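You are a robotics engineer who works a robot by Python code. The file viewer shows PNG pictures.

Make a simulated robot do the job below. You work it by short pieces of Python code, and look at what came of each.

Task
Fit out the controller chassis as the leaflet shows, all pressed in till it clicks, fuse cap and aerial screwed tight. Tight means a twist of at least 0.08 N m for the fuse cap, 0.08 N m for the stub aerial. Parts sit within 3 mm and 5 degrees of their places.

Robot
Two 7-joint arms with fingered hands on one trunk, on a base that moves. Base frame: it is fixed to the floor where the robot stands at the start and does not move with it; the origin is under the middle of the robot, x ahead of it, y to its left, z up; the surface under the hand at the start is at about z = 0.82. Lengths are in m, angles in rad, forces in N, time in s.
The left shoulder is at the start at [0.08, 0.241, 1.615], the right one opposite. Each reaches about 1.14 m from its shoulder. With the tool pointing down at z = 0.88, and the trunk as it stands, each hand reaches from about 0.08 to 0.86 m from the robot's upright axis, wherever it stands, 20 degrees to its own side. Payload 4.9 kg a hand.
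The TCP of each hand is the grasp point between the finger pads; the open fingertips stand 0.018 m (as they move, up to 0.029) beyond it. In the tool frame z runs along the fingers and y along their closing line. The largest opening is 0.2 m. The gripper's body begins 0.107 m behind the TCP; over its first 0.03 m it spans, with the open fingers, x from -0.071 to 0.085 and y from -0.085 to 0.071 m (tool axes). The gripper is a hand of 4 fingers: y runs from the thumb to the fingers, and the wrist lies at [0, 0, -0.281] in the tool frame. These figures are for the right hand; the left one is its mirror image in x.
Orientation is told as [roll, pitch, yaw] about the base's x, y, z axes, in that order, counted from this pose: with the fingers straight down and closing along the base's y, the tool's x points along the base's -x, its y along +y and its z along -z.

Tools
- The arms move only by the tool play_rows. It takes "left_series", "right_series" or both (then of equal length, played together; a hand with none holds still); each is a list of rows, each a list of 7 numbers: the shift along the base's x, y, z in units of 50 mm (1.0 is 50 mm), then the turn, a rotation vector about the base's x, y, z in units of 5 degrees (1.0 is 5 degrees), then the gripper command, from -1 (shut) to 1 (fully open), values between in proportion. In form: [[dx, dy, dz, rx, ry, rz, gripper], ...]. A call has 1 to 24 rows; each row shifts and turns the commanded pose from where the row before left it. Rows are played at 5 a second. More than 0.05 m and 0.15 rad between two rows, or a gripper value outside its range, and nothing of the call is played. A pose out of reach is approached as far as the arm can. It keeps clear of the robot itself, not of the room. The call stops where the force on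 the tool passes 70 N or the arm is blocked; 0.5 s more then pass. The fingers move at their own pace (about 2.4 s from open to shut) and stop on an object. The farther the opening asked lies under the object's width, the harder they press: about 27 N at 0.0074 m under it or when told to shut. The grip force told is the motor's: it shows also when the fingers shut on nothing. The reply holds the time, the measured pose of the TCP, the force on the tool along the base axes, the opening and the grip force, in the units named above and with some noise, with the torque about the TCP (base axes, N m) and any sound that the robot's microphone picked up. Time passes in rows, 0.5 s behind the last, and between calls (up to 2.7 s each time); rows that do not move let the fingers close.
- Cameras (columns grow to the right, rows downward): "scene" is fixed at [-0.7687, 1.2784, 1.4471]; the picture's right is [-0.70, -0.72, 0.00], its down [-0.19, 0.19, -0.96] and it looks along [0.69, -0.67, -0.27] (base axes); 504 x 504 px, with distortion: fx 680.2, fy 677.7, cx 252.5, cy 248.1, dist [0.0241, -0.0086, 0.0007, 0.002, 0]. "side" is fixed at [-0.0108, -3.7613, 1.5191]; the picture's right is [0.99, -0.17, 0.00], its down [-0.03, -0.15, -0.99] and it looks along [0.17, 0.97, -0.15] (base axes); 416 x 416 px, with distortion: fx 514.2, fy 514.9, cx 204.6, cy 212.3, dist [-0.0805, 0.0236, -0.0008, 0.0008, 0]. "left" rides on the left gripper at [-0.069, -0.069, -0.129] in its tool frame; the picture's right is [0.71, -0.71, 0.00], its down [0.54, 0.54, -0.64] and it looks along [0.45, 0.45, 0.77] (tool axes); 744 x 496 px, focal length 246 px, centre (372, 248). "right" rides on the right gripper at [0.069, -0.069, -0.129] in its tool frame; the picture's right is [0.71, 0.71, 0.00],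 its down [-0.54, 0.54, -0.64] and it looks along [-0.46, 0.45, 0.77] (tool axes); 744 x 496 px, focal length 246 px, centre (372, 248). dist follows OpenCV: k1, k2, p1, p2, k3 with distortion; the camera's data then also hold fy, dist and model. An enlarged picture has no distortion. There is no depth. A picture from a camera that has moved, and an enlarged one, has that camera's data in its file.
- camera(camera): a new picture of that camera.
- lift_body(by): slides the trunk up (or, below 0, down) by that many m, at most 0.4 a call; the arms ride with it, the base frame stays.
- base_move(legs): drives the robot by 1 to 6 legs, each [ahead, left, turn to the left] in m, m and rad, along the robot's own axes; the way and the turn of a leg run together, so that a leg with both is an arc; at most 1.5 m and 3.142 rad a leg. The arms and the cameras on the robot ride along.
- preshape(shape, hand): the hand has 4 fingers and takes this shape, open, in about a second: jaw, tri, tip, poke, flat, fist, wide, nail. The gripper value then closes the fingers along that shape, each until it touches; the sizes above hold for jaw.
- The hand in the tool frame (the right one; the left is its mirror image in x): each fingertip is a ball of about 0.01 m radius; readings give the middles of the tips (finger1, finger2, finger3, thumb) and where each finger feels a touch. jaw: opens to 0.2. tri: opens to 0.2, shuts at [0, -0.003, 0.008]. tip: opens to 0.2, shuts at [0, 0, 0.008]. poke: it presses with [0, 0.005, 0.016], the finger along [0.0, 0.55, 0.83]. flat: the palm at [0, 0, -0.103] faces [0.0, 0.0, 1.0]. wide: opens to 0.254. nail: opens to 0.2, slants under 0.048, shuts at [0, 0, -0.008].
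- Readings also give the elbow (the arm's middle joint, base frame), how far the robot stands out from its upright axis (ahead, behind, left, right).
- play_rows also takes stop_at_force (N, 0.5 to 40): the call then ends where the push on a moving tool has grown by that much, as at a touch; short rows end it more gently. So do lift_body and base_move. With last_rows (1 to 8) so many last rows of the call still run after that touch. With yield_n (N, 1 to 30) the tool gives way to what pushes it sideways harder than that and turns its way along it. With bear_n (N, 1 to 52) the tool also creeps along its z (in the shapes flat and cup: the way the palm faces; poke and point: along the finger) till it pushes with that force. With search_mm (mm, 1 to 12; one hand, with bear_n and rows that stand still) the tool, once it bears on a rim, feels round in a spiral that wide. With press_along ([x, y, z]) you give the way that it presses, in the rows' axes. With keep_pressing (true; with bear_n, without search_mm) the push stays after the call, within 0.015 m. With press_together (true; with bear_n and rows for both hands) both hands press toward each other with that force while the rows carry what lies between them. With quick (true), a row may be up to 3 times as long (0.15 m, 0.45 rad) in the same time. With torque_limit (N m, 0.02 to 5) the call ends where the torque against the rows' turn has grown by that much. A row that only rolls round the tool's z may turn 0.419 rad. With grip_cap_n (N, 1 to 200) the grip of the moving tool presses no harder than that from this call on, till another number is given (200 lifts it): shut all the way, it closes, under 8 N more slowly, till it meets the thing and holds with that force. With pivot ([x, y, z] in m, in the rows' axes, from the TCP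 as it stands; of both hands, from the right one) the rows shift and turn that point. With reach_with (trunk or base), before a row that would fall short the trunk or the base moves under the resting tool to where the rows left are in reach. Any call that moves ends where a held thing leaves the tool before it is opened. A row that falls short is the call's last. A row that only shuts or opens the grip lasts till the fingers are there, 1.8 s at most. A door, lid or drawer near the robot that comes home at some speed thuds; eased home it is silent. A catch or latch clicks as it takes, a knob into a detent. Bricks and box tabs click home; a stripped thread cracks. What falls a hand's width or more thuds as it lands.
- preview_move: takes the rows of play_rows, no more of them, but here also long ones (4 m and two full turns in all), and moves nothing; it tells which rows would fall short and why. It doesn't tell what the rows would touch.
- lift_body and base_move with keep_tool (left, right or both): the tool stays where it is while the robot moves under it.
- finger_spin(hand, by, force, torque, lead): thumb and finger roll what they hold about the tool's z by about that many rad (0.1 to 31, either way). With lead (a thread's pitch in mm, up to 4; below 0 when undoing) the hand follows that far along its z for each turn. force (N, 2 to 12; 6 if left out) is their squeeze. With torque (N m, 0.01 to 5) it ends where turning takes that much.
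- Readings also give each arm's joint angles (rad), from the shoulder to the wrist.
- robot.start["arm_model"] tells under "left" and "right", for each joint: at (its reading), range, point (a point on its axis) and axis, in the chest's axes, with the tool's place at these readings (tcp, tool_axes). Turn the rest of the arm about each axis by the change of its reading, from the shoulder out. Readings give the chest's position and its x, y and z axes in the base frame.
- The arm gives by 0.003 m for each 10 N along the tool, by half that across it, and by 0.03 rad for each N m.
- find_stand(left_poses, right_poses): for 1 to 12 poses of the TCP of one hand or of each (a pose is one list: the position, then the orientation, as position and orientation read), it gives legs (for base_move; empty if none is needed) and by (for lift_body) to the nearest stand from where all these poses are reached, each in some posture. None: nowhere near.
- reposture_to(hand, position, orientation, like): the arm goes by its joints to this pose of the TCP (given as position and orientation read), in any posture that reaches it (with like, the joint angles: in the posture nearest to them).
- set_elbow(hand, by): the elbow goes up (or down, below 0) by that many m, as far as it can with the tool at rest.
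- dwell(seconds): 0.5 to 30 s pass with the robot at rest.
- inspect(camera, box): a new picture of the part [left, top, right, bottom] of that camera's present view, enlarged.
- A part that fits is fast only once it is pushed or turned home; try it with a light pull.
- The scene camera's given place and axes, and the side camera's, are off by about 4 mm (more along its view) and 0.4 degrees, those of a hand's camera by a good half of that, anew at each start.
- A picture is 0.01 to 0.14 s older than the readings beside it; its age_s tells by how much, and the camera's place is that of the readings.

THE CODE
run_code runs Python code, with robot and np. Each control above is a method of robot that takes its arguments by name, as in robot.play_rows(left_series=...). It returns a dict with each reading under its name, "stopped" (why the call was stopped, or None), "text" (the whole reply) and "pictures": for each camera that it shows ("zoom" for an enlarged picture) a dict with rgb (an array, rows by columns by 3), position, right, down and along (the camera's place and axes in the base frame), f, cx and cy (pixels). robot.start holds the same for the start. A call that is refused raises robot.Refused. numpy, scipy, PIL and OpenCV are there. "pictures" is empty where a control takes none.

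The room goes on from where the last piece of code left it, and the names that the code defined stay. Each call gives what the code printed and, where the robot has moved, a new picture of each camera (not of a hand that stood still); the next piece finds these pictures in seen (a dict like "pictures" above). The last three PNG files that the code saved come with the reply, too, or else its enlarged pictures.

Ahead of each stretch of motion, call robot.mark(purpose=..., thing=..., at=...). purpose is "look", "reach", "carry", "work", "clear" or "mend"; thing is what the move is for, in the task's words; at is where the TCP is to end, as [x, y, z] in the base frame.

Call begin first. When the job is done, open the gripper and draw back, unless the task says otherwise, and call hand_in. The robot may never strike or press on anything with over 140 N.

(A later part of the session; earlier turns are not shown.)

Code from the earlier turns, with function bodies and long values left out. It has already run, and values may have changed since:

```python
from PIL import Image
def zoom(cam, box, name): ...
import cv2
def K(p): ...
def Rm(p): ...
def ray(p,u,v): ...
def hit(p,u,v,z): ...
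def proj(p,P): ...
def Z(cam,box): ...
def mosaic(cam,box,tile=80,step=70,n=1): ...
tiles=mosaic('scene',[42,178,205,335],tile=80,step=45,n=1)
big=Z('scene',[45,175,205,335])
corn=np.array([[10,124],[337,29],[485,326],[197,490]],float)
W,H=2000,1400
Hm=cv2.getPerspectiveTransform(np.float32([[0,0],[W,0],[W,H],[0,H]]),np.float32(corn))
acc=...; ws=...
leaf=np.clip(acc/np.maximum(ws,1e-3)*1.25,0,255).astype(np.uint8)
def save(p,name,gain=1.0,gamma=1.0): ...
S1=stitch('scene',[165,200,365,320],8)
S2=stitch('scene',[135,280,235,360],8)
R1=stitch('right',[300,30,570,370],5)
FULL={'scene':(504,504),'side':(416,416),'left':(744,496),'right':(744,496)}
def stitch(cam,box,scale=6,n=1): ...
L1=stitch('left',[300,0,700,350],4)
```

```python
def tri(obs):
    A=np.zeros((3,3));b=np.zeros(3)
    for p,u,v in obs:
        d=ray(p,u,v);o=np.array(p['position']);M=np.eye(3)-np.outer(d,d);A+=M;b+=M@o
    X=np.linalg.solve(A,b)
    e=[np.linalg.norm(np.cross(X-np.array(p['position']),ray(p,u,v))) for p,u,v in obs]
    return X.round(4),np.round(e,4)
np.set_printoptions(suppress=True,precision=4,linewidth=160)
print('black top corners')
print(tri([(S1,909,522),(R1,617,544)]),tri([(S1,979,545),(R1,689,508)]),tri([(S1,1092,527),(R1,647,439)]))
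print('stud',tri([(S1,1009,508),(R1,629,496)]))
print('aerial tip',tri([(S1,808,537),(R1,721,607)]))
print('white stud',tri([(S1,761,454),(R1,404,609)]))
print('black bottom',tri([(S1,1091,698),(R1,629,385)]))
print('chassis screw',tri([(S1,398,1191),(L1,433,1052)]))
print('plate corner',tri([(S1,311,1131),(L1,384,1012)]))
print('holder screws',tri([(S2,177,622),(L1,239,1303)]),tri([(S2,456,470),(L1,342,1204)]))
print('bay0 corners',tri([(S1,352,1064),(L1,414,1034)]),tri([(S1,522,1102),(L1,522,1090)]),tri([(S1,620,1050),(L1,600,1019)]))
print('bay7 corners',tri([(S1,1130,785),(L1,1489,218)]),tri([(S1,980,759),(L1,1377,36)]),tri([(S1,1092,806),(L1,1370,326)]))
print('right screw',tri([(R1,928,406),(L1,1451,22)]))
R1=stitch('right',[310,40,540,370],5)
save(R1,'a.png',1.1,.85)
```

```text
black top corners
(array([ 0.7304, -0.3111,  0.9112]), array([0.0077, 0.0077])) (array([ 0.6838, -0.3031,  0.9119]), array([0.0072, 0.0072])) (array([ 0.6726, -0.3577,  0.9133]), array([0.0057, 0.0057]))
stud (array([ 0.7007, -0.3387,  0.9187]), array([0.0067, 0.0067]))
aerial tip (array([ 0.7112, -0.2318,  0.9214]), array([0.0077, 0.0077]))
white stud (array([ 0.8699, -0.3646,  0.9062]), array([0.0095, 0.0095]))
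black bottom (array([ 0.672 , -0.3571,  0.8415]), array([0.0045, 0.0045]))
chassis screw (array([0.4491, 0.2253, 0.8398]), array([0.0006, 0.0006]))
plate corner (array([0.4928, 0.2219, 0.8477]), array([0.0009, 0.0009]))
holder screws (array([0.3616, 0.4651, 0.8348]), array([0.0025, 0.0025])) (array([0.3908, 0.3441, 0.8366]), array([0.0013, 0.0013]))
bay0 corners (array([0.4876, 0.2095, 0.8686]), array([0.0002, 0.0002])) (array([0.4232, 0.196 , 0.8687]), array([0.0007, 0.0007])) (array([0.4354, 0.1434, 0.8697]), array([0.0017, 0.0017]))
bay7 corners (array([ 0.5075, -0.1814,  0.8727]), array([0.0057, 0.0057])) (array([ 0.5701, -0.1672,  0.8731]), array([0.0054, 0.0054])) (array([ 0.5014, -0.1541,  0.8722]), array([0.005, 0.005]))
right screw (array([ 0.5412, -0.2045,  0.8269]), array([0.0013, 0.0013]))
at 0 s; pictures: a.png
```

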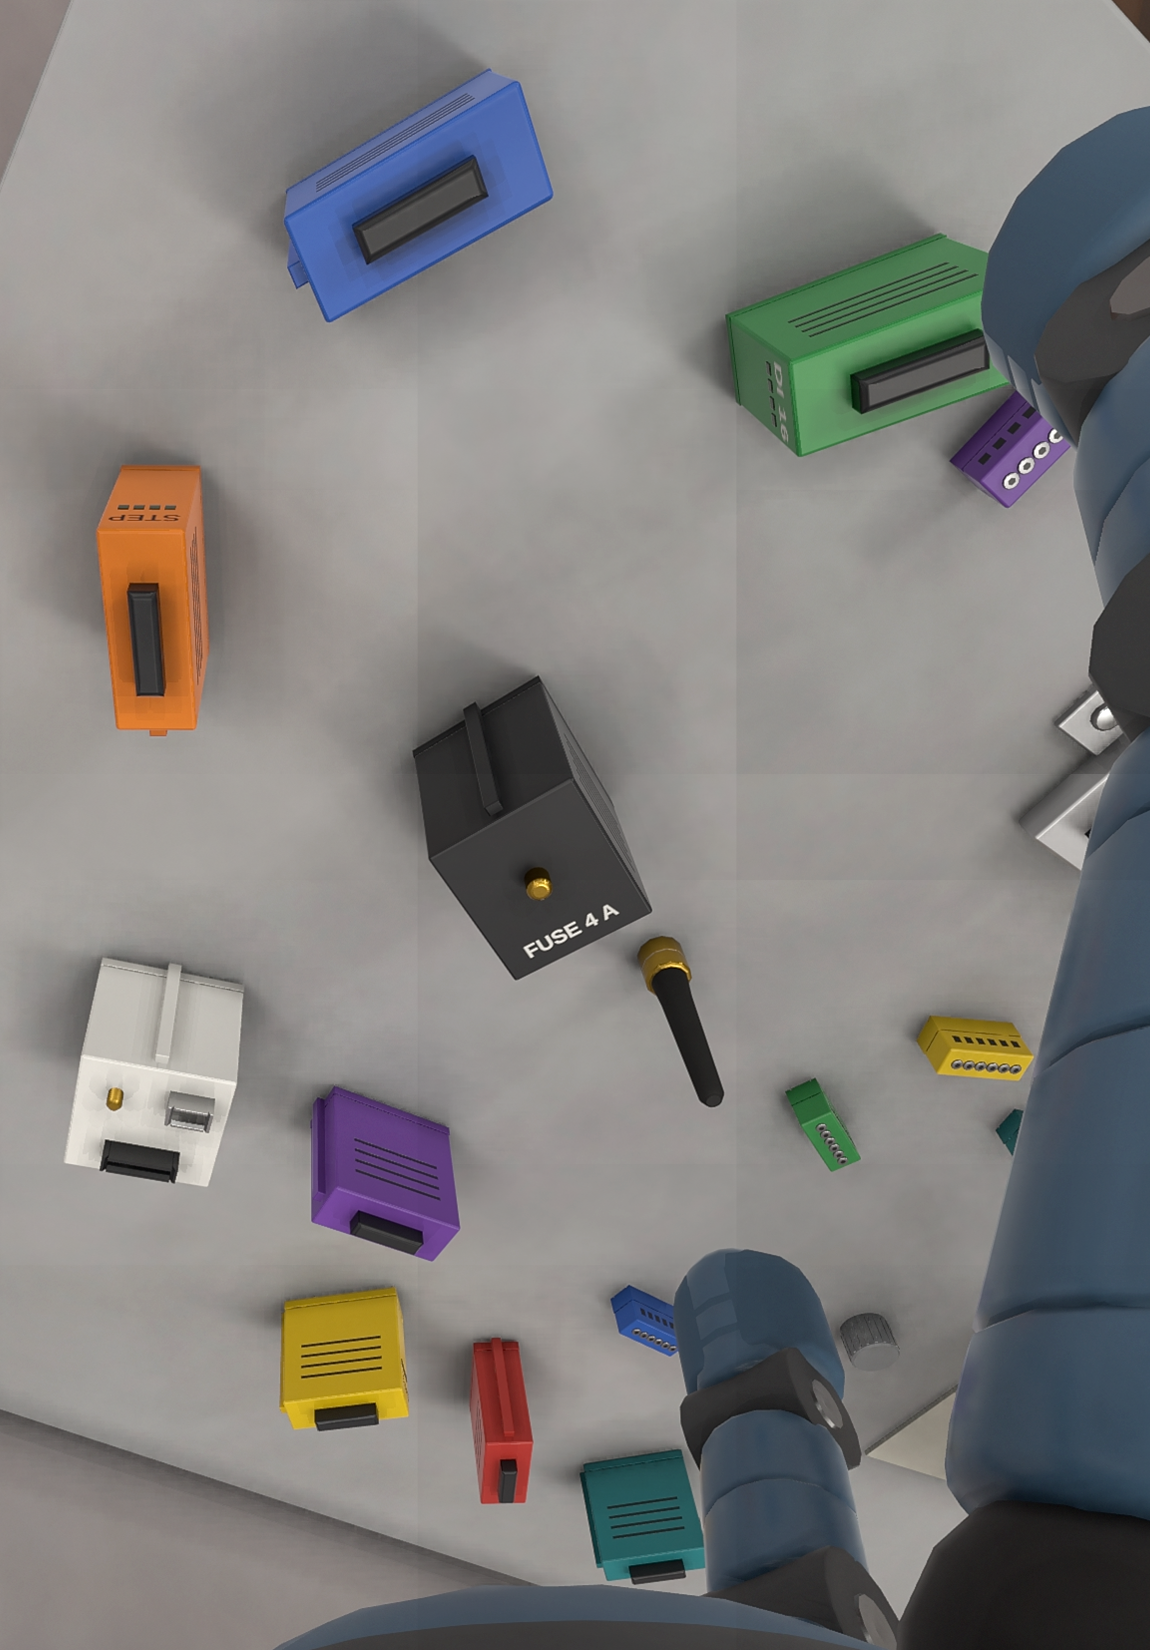

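```python
import time
t0=time.time()
for i in range(5):
    r=robot.camera(camera='right');p=r['pictures']['right']
    print({k:v for k,v in p.items() if k!='rgb'}, r.keys() if i==0 else '')
print(time.time()-t0)
print(r['text'])
print({k:v for k,v in robot.start['pictures']['right'].items() if k!='rgb'})
print({k:v for k,v in robot.start['pictures']['scene'].items() if k!='rgb'})
print([m for m in dir(robot) if not m.startswith('_')])
SD=stitch('side',[165,185,275,255],12)
save(SD,'a.png',1.1,.85)
L2=stitch('left',[0,0,400,360],3)
save(L2,'b.png',1.1,.85)
```

```text
{'position': array([ 0.6032, -0.5299,  1.2221]), 'right': array([-0.7075,  0.7067,  0.0007]), 'down': array([0.5415, 0.5414, 0.6432]), 'along': array([ 0.4542,  0.4554, -0.7657]), 'f': 246.1, 'cx': 372.0, 'cy': 248.0, 'age_s': 0.036} dict_keys(['stopped', 'text', 'taken', 'pictures'])
{'position': array([ 0.6032, -0.5299,  1.2221]), 'right': array([-0.7075,  0.7067,  0.0007]), 'down': array([0.5415, 0.5414, 0.6432]), 'along': array([ 0.4542,  0.4554, -0.7657]), 'f': 246.1, 'cx': 372.0, 'cy': 248.0, 'age_s': 0.036} 
{'position': array([ 0.6032, -0.5299,  1.2221]), 'right': array([-0.7075,  0.7067,  0.0007]), 'down': array([0.5415, 0.5414, 0.6432]), 'along': array([ 0.4542,  0.4554, -0.7657]), 'f': 246.1, 'cx': 372.0, 'cy': 248.0, 'age_s': 0.036} 
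{'position': array([ 0.6032, -0.5299,  1.2221]), 'right': array([-0.7075,  0.7067,  0.0007]), 'down': array([0.5415, 0.5414, 0.6432]), 'along': array([ 0.4542,  0.4554, -0.7657]), 'f': 246.1, 'cx': 372.0, 'cy': 248.0, 'age_s': 0.036} 
{'position': array([ 0.6032, -0.5299,  1.2221]), 'right': array([-0.7075,  0.7067,  0.0007]), 'down': array([0.5415, 0.5414, 0.6432]), 'along': array([ 0.4542,  0.4554, -0.7657]), 'f': 246.1, 'cx': 372.0, 'cy': 248.0, 'age_s': 0.036} 
2.252002000808716
taken
{'position': array([ 0.6032, -0.5299,  1.2221]), 'right': array([-0.7075,  0.7067,  0.0007]), 'down': array([0.5415, 0.5414, 0.6432]), 'along': array([ 0.4542,  0.4554, -0.7657]), 'f': 246.1, 'cx': 372.0, 'cy': 248.0, 'age_s': 0.036}
{'position': array([-0.7687,  1.2784,  1.4471]), 'right': array([-0.698 , -0.7161,  0.    ]), 'down': array([-0.1926,  0.1878, -0.9631]), 'along': array([ 0.6897, -0.6723, -0.269 ]), 'f': 680.2, 'cx': 252.5, 'cy': 248.1, 'fy': 677.7, 'dist': array([ 0.0241, -0.0086,  0.0007,  0.002 ,  0.    ]), 'model': 'radial', 'age_s': 0.063}
['Refused', 'start']
at 0 s; pictures: a.png, b.png
```

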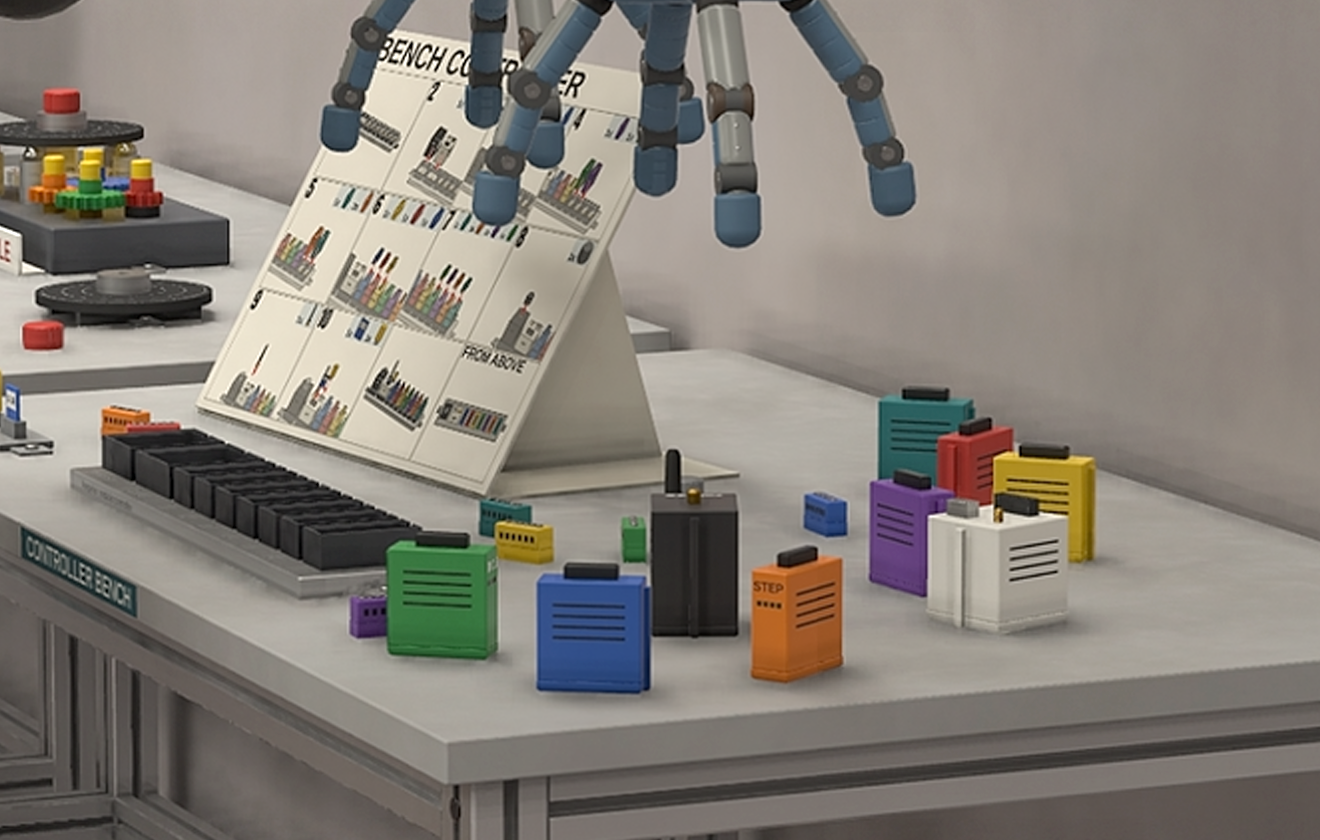

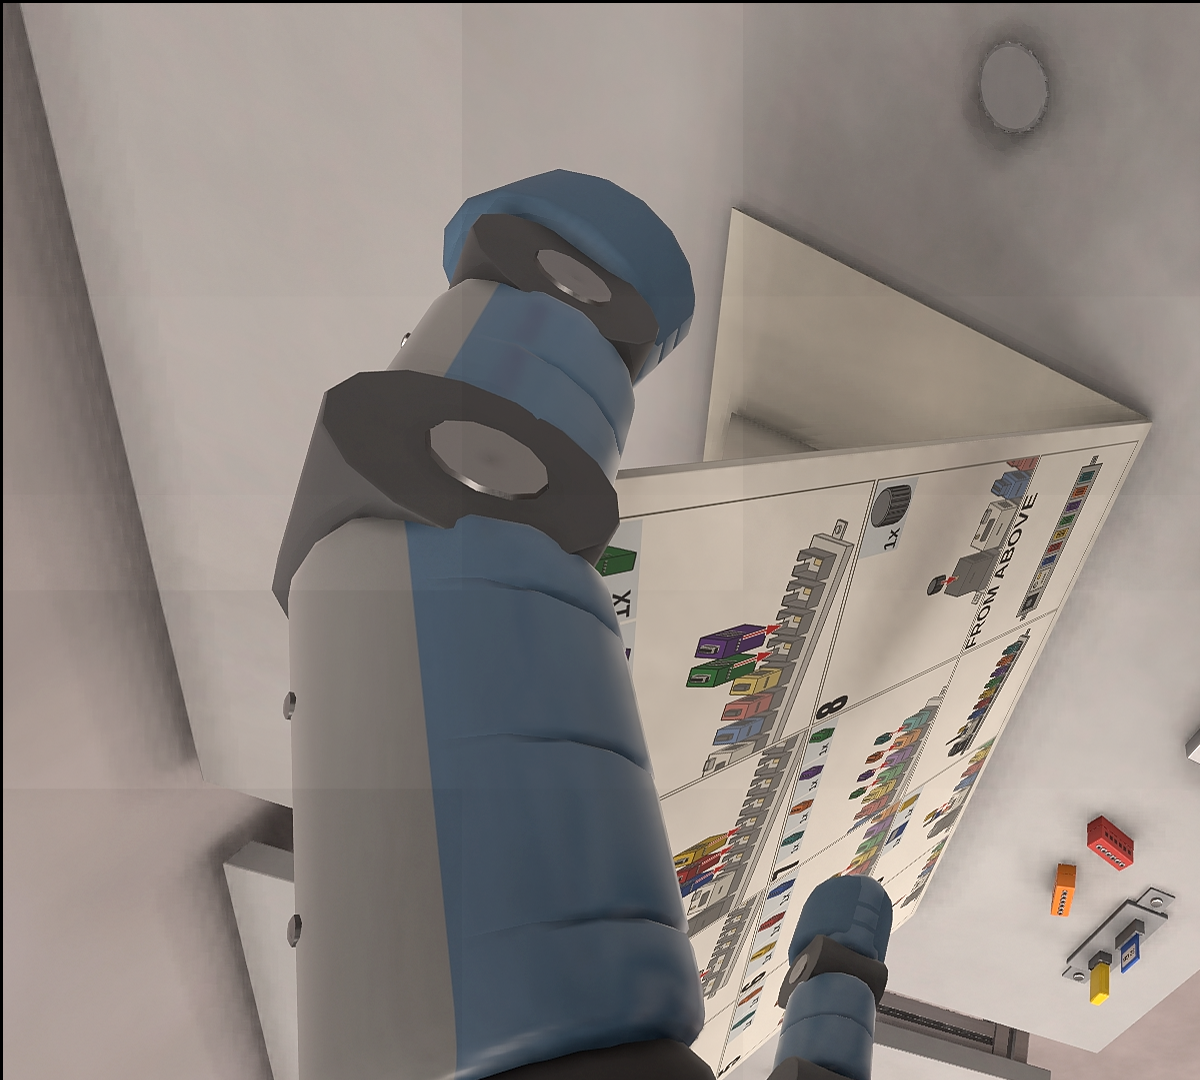

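```python
from scipy.spatial.transform import Rotation as Rot
from scipy.optimize import least_squares
S1['cam']='scene';S2['cam']='scene';SD['cam']='side';R1['cam']='right';L1['cam']='left';L2['cam']='left'
CC={c:np.zeros(6) for c in FULL}
def corr(p,c=None):
    c=CC[p['cam']] if c is None else c
    q=dict(p);R=Rm(p);u,_,vt=np.linalg.svd(R);R=u@vt
    R2=Rot.from_rotvec(c[3:]).as_matrix().T@R
    q['position']=np.array(p['position'])+R.T@c[:3]
    q['right'],q['down'],q['along']=R2
    return q
def Rz(a): return np.array([[np.cos(a),-np.sin(a),0],[np.sin(a),np.cos(a),0],[0,0,1.]])
zt=0.825
def ini(p,front,back,h):
    a=hit(p,*front,zt+h);b=hit(p,*back,zt+h);c=(a+b)/2
    return np.array([c[0],c[1],np.arctan2(b[1]-a[1],b[0]-a[0])]),np.linalg.norm(a-b)
I={}
I['blue']=ini(R1,(536,138),(307,270),.068)
I['green']=ini(R1,(797,408),(1030,330),.068)
I['orange']=ini(R1,(142,530),(157,729),.068)
I['black']=ini(R1,(584,945),(501,818),.075)
I['white']=ini(R1,(137,1175),(159,1069),.06)
I['purple']=ini(R1,(446,1245),(325,1206),.068)
I['yellow']=ini(R1,(405,1402),(290,1416),.068)
I['red']=ini(R1,(503,1502),(507,1441),.068)
I['teal']=ini(R1,(706,1558),(604,1571),.068)
for k,v in I.items(): print(k,v[0][:2],np.degrees(v[0][2]).round(),round(v[1],4))
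for k,(p,a,b) in dict(pteal=(L1,(688,234),(644,337)),pyel=(R1,(957,1064),(1016,1070)),pgreen=(R1,(823,1127),(843,1162)),pred=(L1,(266,1130),(297,1154)),porange=(L1,(219,1190),(215,1217)),pblue=(R1,(636,1333),(672,1351)),ppurple=(R1,(1011,481),(1086,406))).items():
    I[k]=ini(p,a,b,.026);v=I[k];print(k,v[0][:2],np.degrees(v[0][2]).round(),round(v[1],4))
print('cap',tri([(L1,152,118),(R1,873,1350)]),'aerial',hit(R1,660,950,zt))
print('leaflet foot',hit(L2,1150,422,zt),hit(L2,734,208,zt),hit(L1,5,1232,zt))
print('teal plug',tri([(L1,644,337),(S1,541,842)]), 'yellow plug',tri([(L1,911,96),(R1,1016,1070)]))
```

```text
blue [ 0.6101 -0.4893] -19.0 0.0552
green [ 0.5483 -0.3814] 153.0 0.0533
orange [ 0.727  -0.4683] 44.0 0.0554
black [ 0.6986 -0.3327] -101.0 0.0557
white [ 0.8759 -0.3447] -148.0 0.057
purple [ 0.8452 -0.2453] -70.0 0.0545
yellow [ 0.9447 -0.1645] -33.0 0.0546
red [ 0.9275 -0.0699] -131.0 0.0559
teal [0.9288 0.0597] -30.0 0.0547
pteal [ 0.6445 -0.0205] 119.0 0.0249
pyel [ 0.6414 -0.1087] 128.0 0.025
pgreen [ 0.7074 -0.1128] 79.0 0.0252
pred [0.4644 0.3179] 176.0 0.0249
porange [0.4537 0.3801] 127.0 0.0243
pblue [ 0.8407 -0.0519] 99.0 0.0252
ppurple [ 0.5233 -0.3182] -170.0 0.0237
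cap (array([0.774 , 0.0564, 0.8341]), array([0.0007, 0.0007])) aerial [ 0.7075 -0.2298  0.825 ]
leaflet foot [0.6506 0.1032 0.825 ] [0.8316 0.166  0.825 ] [0.5064 0.5196 0.825 ]
teal plug (array([ 0.6401, -0.0099,  0.8616]), array([0.0022, 0.0022])) yellow plug (array([ 0.6336, -0.0899,  0.8437]), array([0.0008, 0.0008]))
at 0 s; pictures: none, as the robot has not moved
```

```python
ties=[
[(S1,909,522),(R1,516,978)],[(S1,979,545),(R1,652,911)],[(S1,1092,527),(R1,573,779),(SD,651,498)],
[(SD,739,498),(R1,429,858)],[(SD,651,636),(R1,539,677),(S1,1091,698)],[(SD,739,636),(R1,413,752)],
[(S1,1009,508),(R1,539,889),(SD,694,490)],[(S1,808,537),(R1,713,1099),(SD,673,452)],[(S1,761,454),(R1,114,1102),(SD,998,509)],
[(S1,398,1191),(L1,433,1052)],[(S1,311,1131),(L1,384,1012)],[(S2,177,622),(L1,239,1303)],[(S2,456,470),(L1,342,1204)],
[(S1,352,1064),(L1,414,1034)],[(S1,522,1102),(L1,522,1090),(SD,102,434)],[(S1,620,1050),(L1,600,1019)],
[(S1,1130,785),(L1,1489,218),(SD,318,539)],[(S1,980,759),(L1,1377,36)],[(S1,1092,806),(L1,1370,326)],
[(R1,1104,716),(L1,1451,22)],[(L1,152,118),(R1,873,1350)],[(L1,911,96),(R1,957,1064)],
[(R1,519,81),(SD,538,578),(S1,1476,538)],[(R1,285,220),(SD,645,580)],[(R1,553,196),(S1,1427,541)],
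[(R1,489,69),(SD,537,691),(S1,1474,679)],[(R1,99,529),(SD,752,568)],[(R1,183,531),(S1,1233,484)],[(R1,196,729),(S1,1098,484)],
[(R1,200,466),(S1,1231,629)],[(L2,1150,422),(S1,278,953),(SD,487,490)],
]
cams=['scene','side','left','right']
def res(x):
    cc={c:x[6*i:6*i+6] for i,c in enumerate(cams)};out=[]
    P=x[24:].reshape(-1,3)
    for X,t in zip(P,ties):
        for p,u,v in t:
            out+=list((proj(corr(p,cc[p['cam']]),X)[0]-[u,v])/2.)
    for c in cams:
        s=1 if c in('scene','side') else .55
        out+=list(cc[c]/(s*np.array([.003,.003,.005,.005,.005,.005])))
    return np.array(out)
x0=np.r_[np.zeros(24),np.concatenate([tri(t)[0] for t in ties])]
s=least_squares(res,x0,loss='soft_l1',x_scale=.001)
for i,c in enumerate(cams): CC[c]=s.x[6*i:6*i+6];print(c,CC[c])
rr=res(s.x)*2;k=0
for X,t in zip(s.x[24:].reshape(-1,3),ties):
    print(X,rr[k:k+2*len(t)].round(1));k+=2*len(t)
```

```text
scene [ 0.0006  0.0009  0.0008 -0.0088  0.0008  0.0046]
side [-0.     -0.0001 -0.0008  0.0004 -0.0018  0.0026]
left [-0.0001 -0.001   0.0001  0.0003 -0.0014  0.0007]
right [ 0.0007  0.0007 -0.0016 -0.0001  0.0015 -0.0007]
[ 0.7291 -0.3052  0.8952] [ 0.9  0.6 -0.1  0.8]
[ 0.6812 -0.2959  0.8958] [ 1.   0.6 -0.1  0.9]
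[ 0.6701 -0.3516  0.8961] [ 0.  -1.6  0.7  0.   0.9  9.7]
[ 0.7164 -0.3646  0.9023] [-3.2  0.5 -0.8  0.6]
[ 0.6699 -0.3514  0.8224] [ 0.3 -1.8  0.1 -1.8 -1.6  0.3]
[ 0.7197 -0.36    0.8212] [ 0.3 -0.1  0.1 -0.1]
[ 0.6991 -0.3323  0.9021] [-0.8 -0.6  0.5 -0.9  0.7  0.1]
[ 0.7085 -0.2241  0.9074] [-0.6  0.3 -0.  -1.1  0.2 -2.4]
[ 0.8719 -0.3618  0.8904] [1.  0.3 0.4 0.7 0.8 0.2]
[0.4403 0.2313 0.8273] [-0.9  0.1  1.8 -0. ]
[0.4849 0.2281 0.8347] [ 0.7 -0.  -1.1  0.1]
[0.3542 0.4733 0.826 ] [ 0.6  0.1 -1.8  0.3]
[0.3822 0.352  0.8261] [ 0.5  0.  -1.   0.1]
[0.4791 0.2157 0.8556] [-0.2  0.   0.3 -0. ]
[0.4139 0.202  0.8562] [-0.1 -0.1 -0.1 -0.4 -0.5 -0.3]
[0.4262 0.1484 0.8566] [-0.5  0.2  0.8  0.1]
[ 0.5021 -0.1854  0.8564] [ 1.   1.2 -0.1  0.1  2.  -4.7]
[ 0.5661 -0.1717  0.8559] [-1.1  0.9  0.7  0.2]
[ 0.4959 -0.1573  0.8565] [ 1.  -0.9 -0.8 -0.3]
[ 0.5404 -0.2041  0.8267] [-0.6  0.1  0.3  0.5]
[0.7737 0.056  0.8366] [ 0.5  0.6 -2.1  0.8]
[ 0.6333 -0.0905  0.8414] [-0.8 -1.5 52.2 -0.6]
[ 0.5786 -0.4888  0.8829] [-0.1  0.2 -1.   2.3 -0.1 -1.4]
[ 0.633  -0.5073  0.8846] [-0.7  0.4 -4.1  0.1]
[ 0.5862 -0.4671  0.8836] [-0.1  0.6  1.7  0.1]
[ 0.5781 -0.4889  0.8213] [-0.2 -0.7 -0.6 -0.4 -2.2  0.2]
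[ 0.7163 -0.4943  0.8864] [ 0.8 -0.7 32.8 -0.7]
[ 0.7014 -0.4782  0.8861] [-0.   0.2  0.4  0.1]
[ 0.7418 -0.4378  0.8858] [-0.2  1.5  2.5  0.9]
[ 0.7017 -0.4777  0.8217] [ 0.2 -1.2 -2.4 -0.5]
[0.6515 0.1026 0.825 ] [ 0.7 -0.2 -1.1 -1.3 -1.4  5.1]
at 0 s; pictures: none, as the robot has not moved
```

```python
src='''
import itertools
from scipy.ndimage import map_coordinates, gaussian_filter
MODS=['blue','red','yellow','green','purple','orange','teal']
PLUGS=['p'+m for m in MODS]
def B(x0,x1,y0,y1,z0,z1): return (np.array([(x0+x1)/2,(y0+y1)/2,(z0+z1)/2]),np.array([abs(x1-x0)/2,abs(y1-y0)/2,abs(z1-z0)/2]))
def bay_y(P,i):
    return 0. if i==0 else P['by1'] if i==1 else P['by2']-(i-2)*P['pitch']
def boxes(n,P):
    L=P['L']/2
    if n in MODS or n in('black','white'):
        k='m' if n in MODS else n
        W=P[k+'W']/2;H=P[k+'H'];e=P['fe']
        b=[B(-L,L,-W,W,P['fh'],H),B(-L-e,L+e,-W-e,W+e,0,P['fh']),B(L,L+P['rd'],-P['rw']/2,P['rw']/2,0,H-P['rt'])]
        if k=='m': b.append(B(P['hx']-P['hL']/2,P['hx']+P['hL']/2,-P['hW']/2,P['hW']/2,H,H+P['hH']))
        if k=='white':
            for s in('sd','us'): b.append(B(P[s+'x']-P[s+'L']/2,P[s+'x']+P[s+'L']/2,P[s+'y']-P[s+'W']/2,P[s+'y']+P[s+'W']/2,H,H+P[s+'H']))
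        return b
    if n in PLUGS: return [B(-P['pL']/2,P['pL']/2,-P['pW']/2,P['pW']/2,0,P['pH'])]
    if n=='chassis':
        b=[B(P['cx0'],P['cx1'],P['cy0'],P['cy1'],0,P['cH'])]
        for i in range(9):
            w=(P[['blackW','whiteW','mW'][min(i,2)]]+P['bw'])/2;y=bay_y(P,i);l=L+P['bw']/2
            b.append(B(-l,l,y-w,y+w,P['cH'],P['bH']))
        return b
    if n=='card': return [B(-P['cardT']/2,P['cardT']/2,-P['cardW']/2,P['cardW']/2,0,P['cardH'])]
    if n=='dongle': return [B(-P['donT']/2,P['donT']/2,-P['donW']/2,P['donW']/2,0,P['donH'])]
def pose(n,P):
    if n+'.on' in P:
        R0,t0=pose(P[n+'.on'],P)
    else: R0,t0=np.eye(3),np.array([0,0,P['zt']])
    R=Rot.from_euler('xyz',[P.get(n+'.r',0),P.get(n+'.p',0),P[n+'.a']]).as_matrix()
    return R0@R,t0+R0@np.array([P[n+'.x'],P[n+'.y'],P.get(n+'.z',0)])
def finger_caps(p):
    if 'T' not in p: return []
    R,t=p['T'];out=[]
    for tip in p['tips']:
        tip=np.array(tip);k=np.argmax(abs(tip[:2]));d=np.zeros(3);d[k]=np.sign(tip[k])
        a=tip+[0,0,-.002];b=tip+[0,0,-.035];c=d*.052+[0,0,-.125]
        for u,v,r in((a,b,.0135),(b,c,.018)):
            for s in np.linspace(0,1,8): out.append((t+R@(u+(v-u)*s),r))
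    return out
def samples(p,names,P,allnames=None,step=10,maxn=14,hide=True):
    q=corr(p);o=q['position'];allb=[]
    for n in (allnames or names):
        R,t=pose(n,P)
        for c,h in boxes(n,P): allb.append((R,t+R@c,h))
    S=[];Hh,Ww=p['rgb'].shape[:2]
    for n in names:
        R,t=pose(n,P);ol=R.T@(o-t)
        for bi,(c,h) in enumerate(boxes(n,P)):
            for ax in range(3):
                a1,a2=[a for a in range(3) if a!=ax]
                for s1,s2 in itertools.product((-1,1),(-1,1)):
                    f1=s1*(ol[a1]-c[a1])>h[a1];f2=s2*(ol[a2]-c[a2])>h[a2]
                    if not(f1 or f2): continue
                    u=np.zeros((2,3));u[:,a1]=s1;u[:,a2]=s2;u[:,ax]=[-1,1]
                    E=t+(c+h*u)@R.T
                    if ((E-o)@q['along']).min()<.02: continue
                    e=proj(q,E);ln=np.linalg.norm(e[1]-e[0])
                    if ln<12: continue
                    m=int(np.clip(ln/step,2,maxn));d=(e[1]-e[0])/ln
                    for s in (np.arange(m)+.5)/m*1.7-.85:
                        uu=u[0].copy();uu[ax]=s
                        S.append((n,bi,uu,d,t+R@(c+h*uu),f1!=f2))
    if not S: return []
    X=np.array([s[4] for s in S]);uv=proj(q,X)
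    ok=(uv[:,0]>8)&(uv[:,0]<Ww-8)&(uv[:,1]>8)&(uv[:,1]<Hh-8)
    D=X-o;dl=np.linalg.norm(D,axis=1)
    for R,c,h in allb:
        ol=R.T@(o-c);d=D@R;d[abs(d)<1e-9]=1e-9;hh=h-.00012
        t1=(-hh-ol)/d;t2=(hh-ol)/d
        tn=np.minimum(t1,t2).max(1);tf=np.maximum(t1,t2).min(1)
        ok&=~((tn<tf)&(tn<1)&(tf>0))
    if hide:
      for c,r in finger_caps(p):
        tt=np.clip((D@(c-o))/dl**2,0,1);ok&=np.linalg.norm(o+D*tt[:,None]-c,axis=1)>r
    if 'mask' in p:
        ok&=p['mask'][np.clip(uv[:,1].astype(int),0,Hh-1),np.clip(uv[:,0].astype(int),0,Ww-1)]==0
    return [s+(w,) for s,w,k in zip(S,uv,ok) if k]
def prep(p):
    if 'g' not in p: p['g']=[gaussian_filter(np.sqrt(p['rgb'][...,i].astype(np.float32)+8),1.0) for i in range(3)]
def search(p,S,rmm,thr=.12):
    prep(p);out=[];q=corr(p)
    for n,bi,uu,d,X,sil,uv in S:
        sc=p['f']/((X-q['position'])@q['along'])/1000
        r=max(2.5,rmm*sc);nn=np.array([-d[1],d[0]])
        ts=np.arange(-np.ceil(r)-1,np.ceil(r)+1.01,.5)
        pts=uv+ts[:,None,None]*nn+np.arange(-4,4.1,2)[None,:,None]*d
        pr=np.stack([map_coordinates(g,[pts[...,1],pts[...,0]],order=1,mode='nearest').mean(1) for g in p['g']],1)
        g=np.linalg.norm(pr[2:]-pr[:-2],axis=1);tt=ts[1:-1]
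        loc=np.r_[False,(g[1:-1]>=g[:-2])&(g[1:-1]>=g[2:]),False]
        w=g*np.exp(-.5*(tt/r)**2)*loc;k=np.argmax(w)
        if w[k]<thr: continue
        den=g[k-1]-2*g[k]+g[k+1];off=tt[k]+(.25*(g[k-1]-g[k+1])/den if den<0 else 0)
        out.append((n,bi,uu,nn,uv+off*nn,(1. if sil else .6)/max(1.,.25*sc)*min(1,g[k]/.3)))
    return out
def fit(pics,names,P,free,fcams=(),rs=(3,2,1.2,.8),allnames=None,prior=None,verbose=True,ppic=False):
    P=dict(P);P0=dict(P);prior=prior or {}
    for rmm in rs:
        M=[]
        for p in pics:
            m=search(p,samples(p,[n for n in names if n in p.get('only',names)],P,allnames),rmm);G={}
            for e in m: G.setdefault(e[0],[]).append(e)
            M.append({n:[np.array([e[j] for e in v]) for j in range(1,6)] for n,v in G.items()})
        def unpack(x):
            Q=dict(P);Q.update(zip(free,x));k=len(free)
            cc=dict(CC)
            for c in fcams: cc[c]=x[k:k+6];k+=6
            return Q,cc
        def res(x,det=False):
            Q,cc=unpack(x);out=[];geo={};dd={}
            for n in names:
                b=boxes(n,Q);geo[n]=pose(n,Q)+(np.array([c for c,h in b]),np.array([h for c,h in b]))
            for i,(p,G) in enumerate(zip(pics,M)):
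                q=corr(p,cc[p['cam']])
                for n,(bi,uu,nn,uv,w) in G.items():
                    R,t,c,h=geo[n];X=t+(c[bi]+h[bi]*uu)@R.T
                    e=((proj(q,X)-uv)*nn).sum(1);out.append(e*w*p.get('w',1));dd[i,n]=e
            if det: return dd
            out.append(np.array([(Q[f]-P0[f])/prior.get(f,.2 if f[-2:] in('.a','.r','.p') else .005) for f in free]))
            for c in fcams: out.append(cc[c]/((1 if c in('scene','side') else .55)*np.array([.003,.003,.005,.005,.005,.005]))*2)
            return np.concatenate(out)
        x0=np.r_[[P[f] for f in free],np.concatenate([CC[c] for c in fcams]) if fcams else []]
        s=least_squares(res,x0,loss='cauchy',f_scale=max(1,rmm*1.2),x_scale=.001,max_nfev=12)
        P,cc=unpack(s.x);CC.update({c:np.array(v) for c,v in cc.items()})
    if verbose:
        dd=res(s.x,True)
        for i in range(len(pics)):
            print(i,pics[i]['cam'],' '.join('%s:%d/%.1f'%(n,len(e),np.median(abs(e))) for (j,n),e in dd.items() if j==i))
    return P
def overlay(p,names,P,allnames=None,gamma=.8,hide=True):
    im=np.ascontiguousarray(np.clip(255*(p['rgb']/255.)**gamma*1.05,0,255).astype(np.uint8))
    for s in samples(p,names,P,allnames,step=5,maxn=60,hide=hide):
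        cv2.circle(im,(int(round(s[6][0]*16)),int(round(s[6][1]*16))),14,(255,0,255),-1,cv2.LINE_AA,4)
    return im
def pk(n): return [n+'.x',n+'.y',n+'.a']
def tool(r,h):
    R=Rot.from_euler('xyz',r[h+'_orientation']).as_matrix()@np.diag([-1.,1,-1])
    return R,np.array(r[h+'_position'],float)
'''
open('lib1.py','w').write(src);exec(src)
P=dict(zt=.8215,L=.056,mW=.023,mH=.063,blackW=.049,blackH=.074,whiteW=.06,whiteH=.06,fe=.0004,fh=.005,rd=.0035,rw=.005,rt=.006,hx=0,hL=.03,hW=.007,hH=.008,
 sdx=-.015,sdy=0,sdL=.007,sdW=.029,sdH=.011,usx=.014,usy=-.013,usL=.009,usW=.016,usH=.008,pL=.035,pW=.013,pH=.022,
 cx0=-.052,cx1=.037,cy0=-.375,cy1=.038,cH=.013,bH=.035,bw=.008,by1=-.066,by2=-.12,pitch=.0405)
zt=.8215
I['blue']=ini(R1,(536,138),(307,270),.063)
I['green']=ini(R1,(797,408),(1030,330),.063)
I['orange']=ini(R1,(142,530),(157,729),.063)
I['black']=ini(R1,(584,945),(501,818),.074)
I['white']=ini(R1,(137,1175),(159,1069),.06)
I['purple']=ini(R1,(446,1245),(325,1206),.063)
I['yellow']=ini(R1,(405,1402),(290,1416),.063)
I['red']=ini(R1,(503,1502),(507,1441),.063)
I['teal']=ini(R1,(706,1558),(604,1571),.063)
for k,(p,a,b) in dict(pteal=(L1,(688,234),(644,337)),pyellow=(R1,(957,1064),(1016,1070)),pgreen=(R1,(823,1127),(843,1162)),pred=(L1,(266,1130),(297,1154)),porange=(L1,(219,1190),(215,1217)),pblue=(R1,(636,1333),(672,1351)),ppurple=(R1,(1011,481),(1086,406))).items():
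    I[k]=ini(corr(p),a,b,.022)
for n in MODS+PLUGS+['black','white']:
    P[n+'.x'],P[n+'.y'],P[n+'.a']=I[n][0]
P['chassis.x'],P['chassis.y'],P['chassis.a']=(.4791+.4262)/2,(.2157+.1484)/2,np.arctan2(.5021-.4139,.202+.1854)
P['blackW']=.049;P['bw']=.0085
for p in (R1,L1,L2):
    p['T']=tool(robot.start,p['cam']);p['tips']=robot.start[p['cam']+'_fingertips']
ALL=MODS+PLUGS+['black','white','chassis']
S1=stitch('scene',[165,205,365,320],7);S1['cam']='scene'
save(overlay(R1,ALL,P),'a.png');save(overlay(L1,ALL,P),'b.png');save(overlay(S1,ALL,P),'c.png')
```

```text
at 0 s; pictures: a.png, b.png, c.png
```

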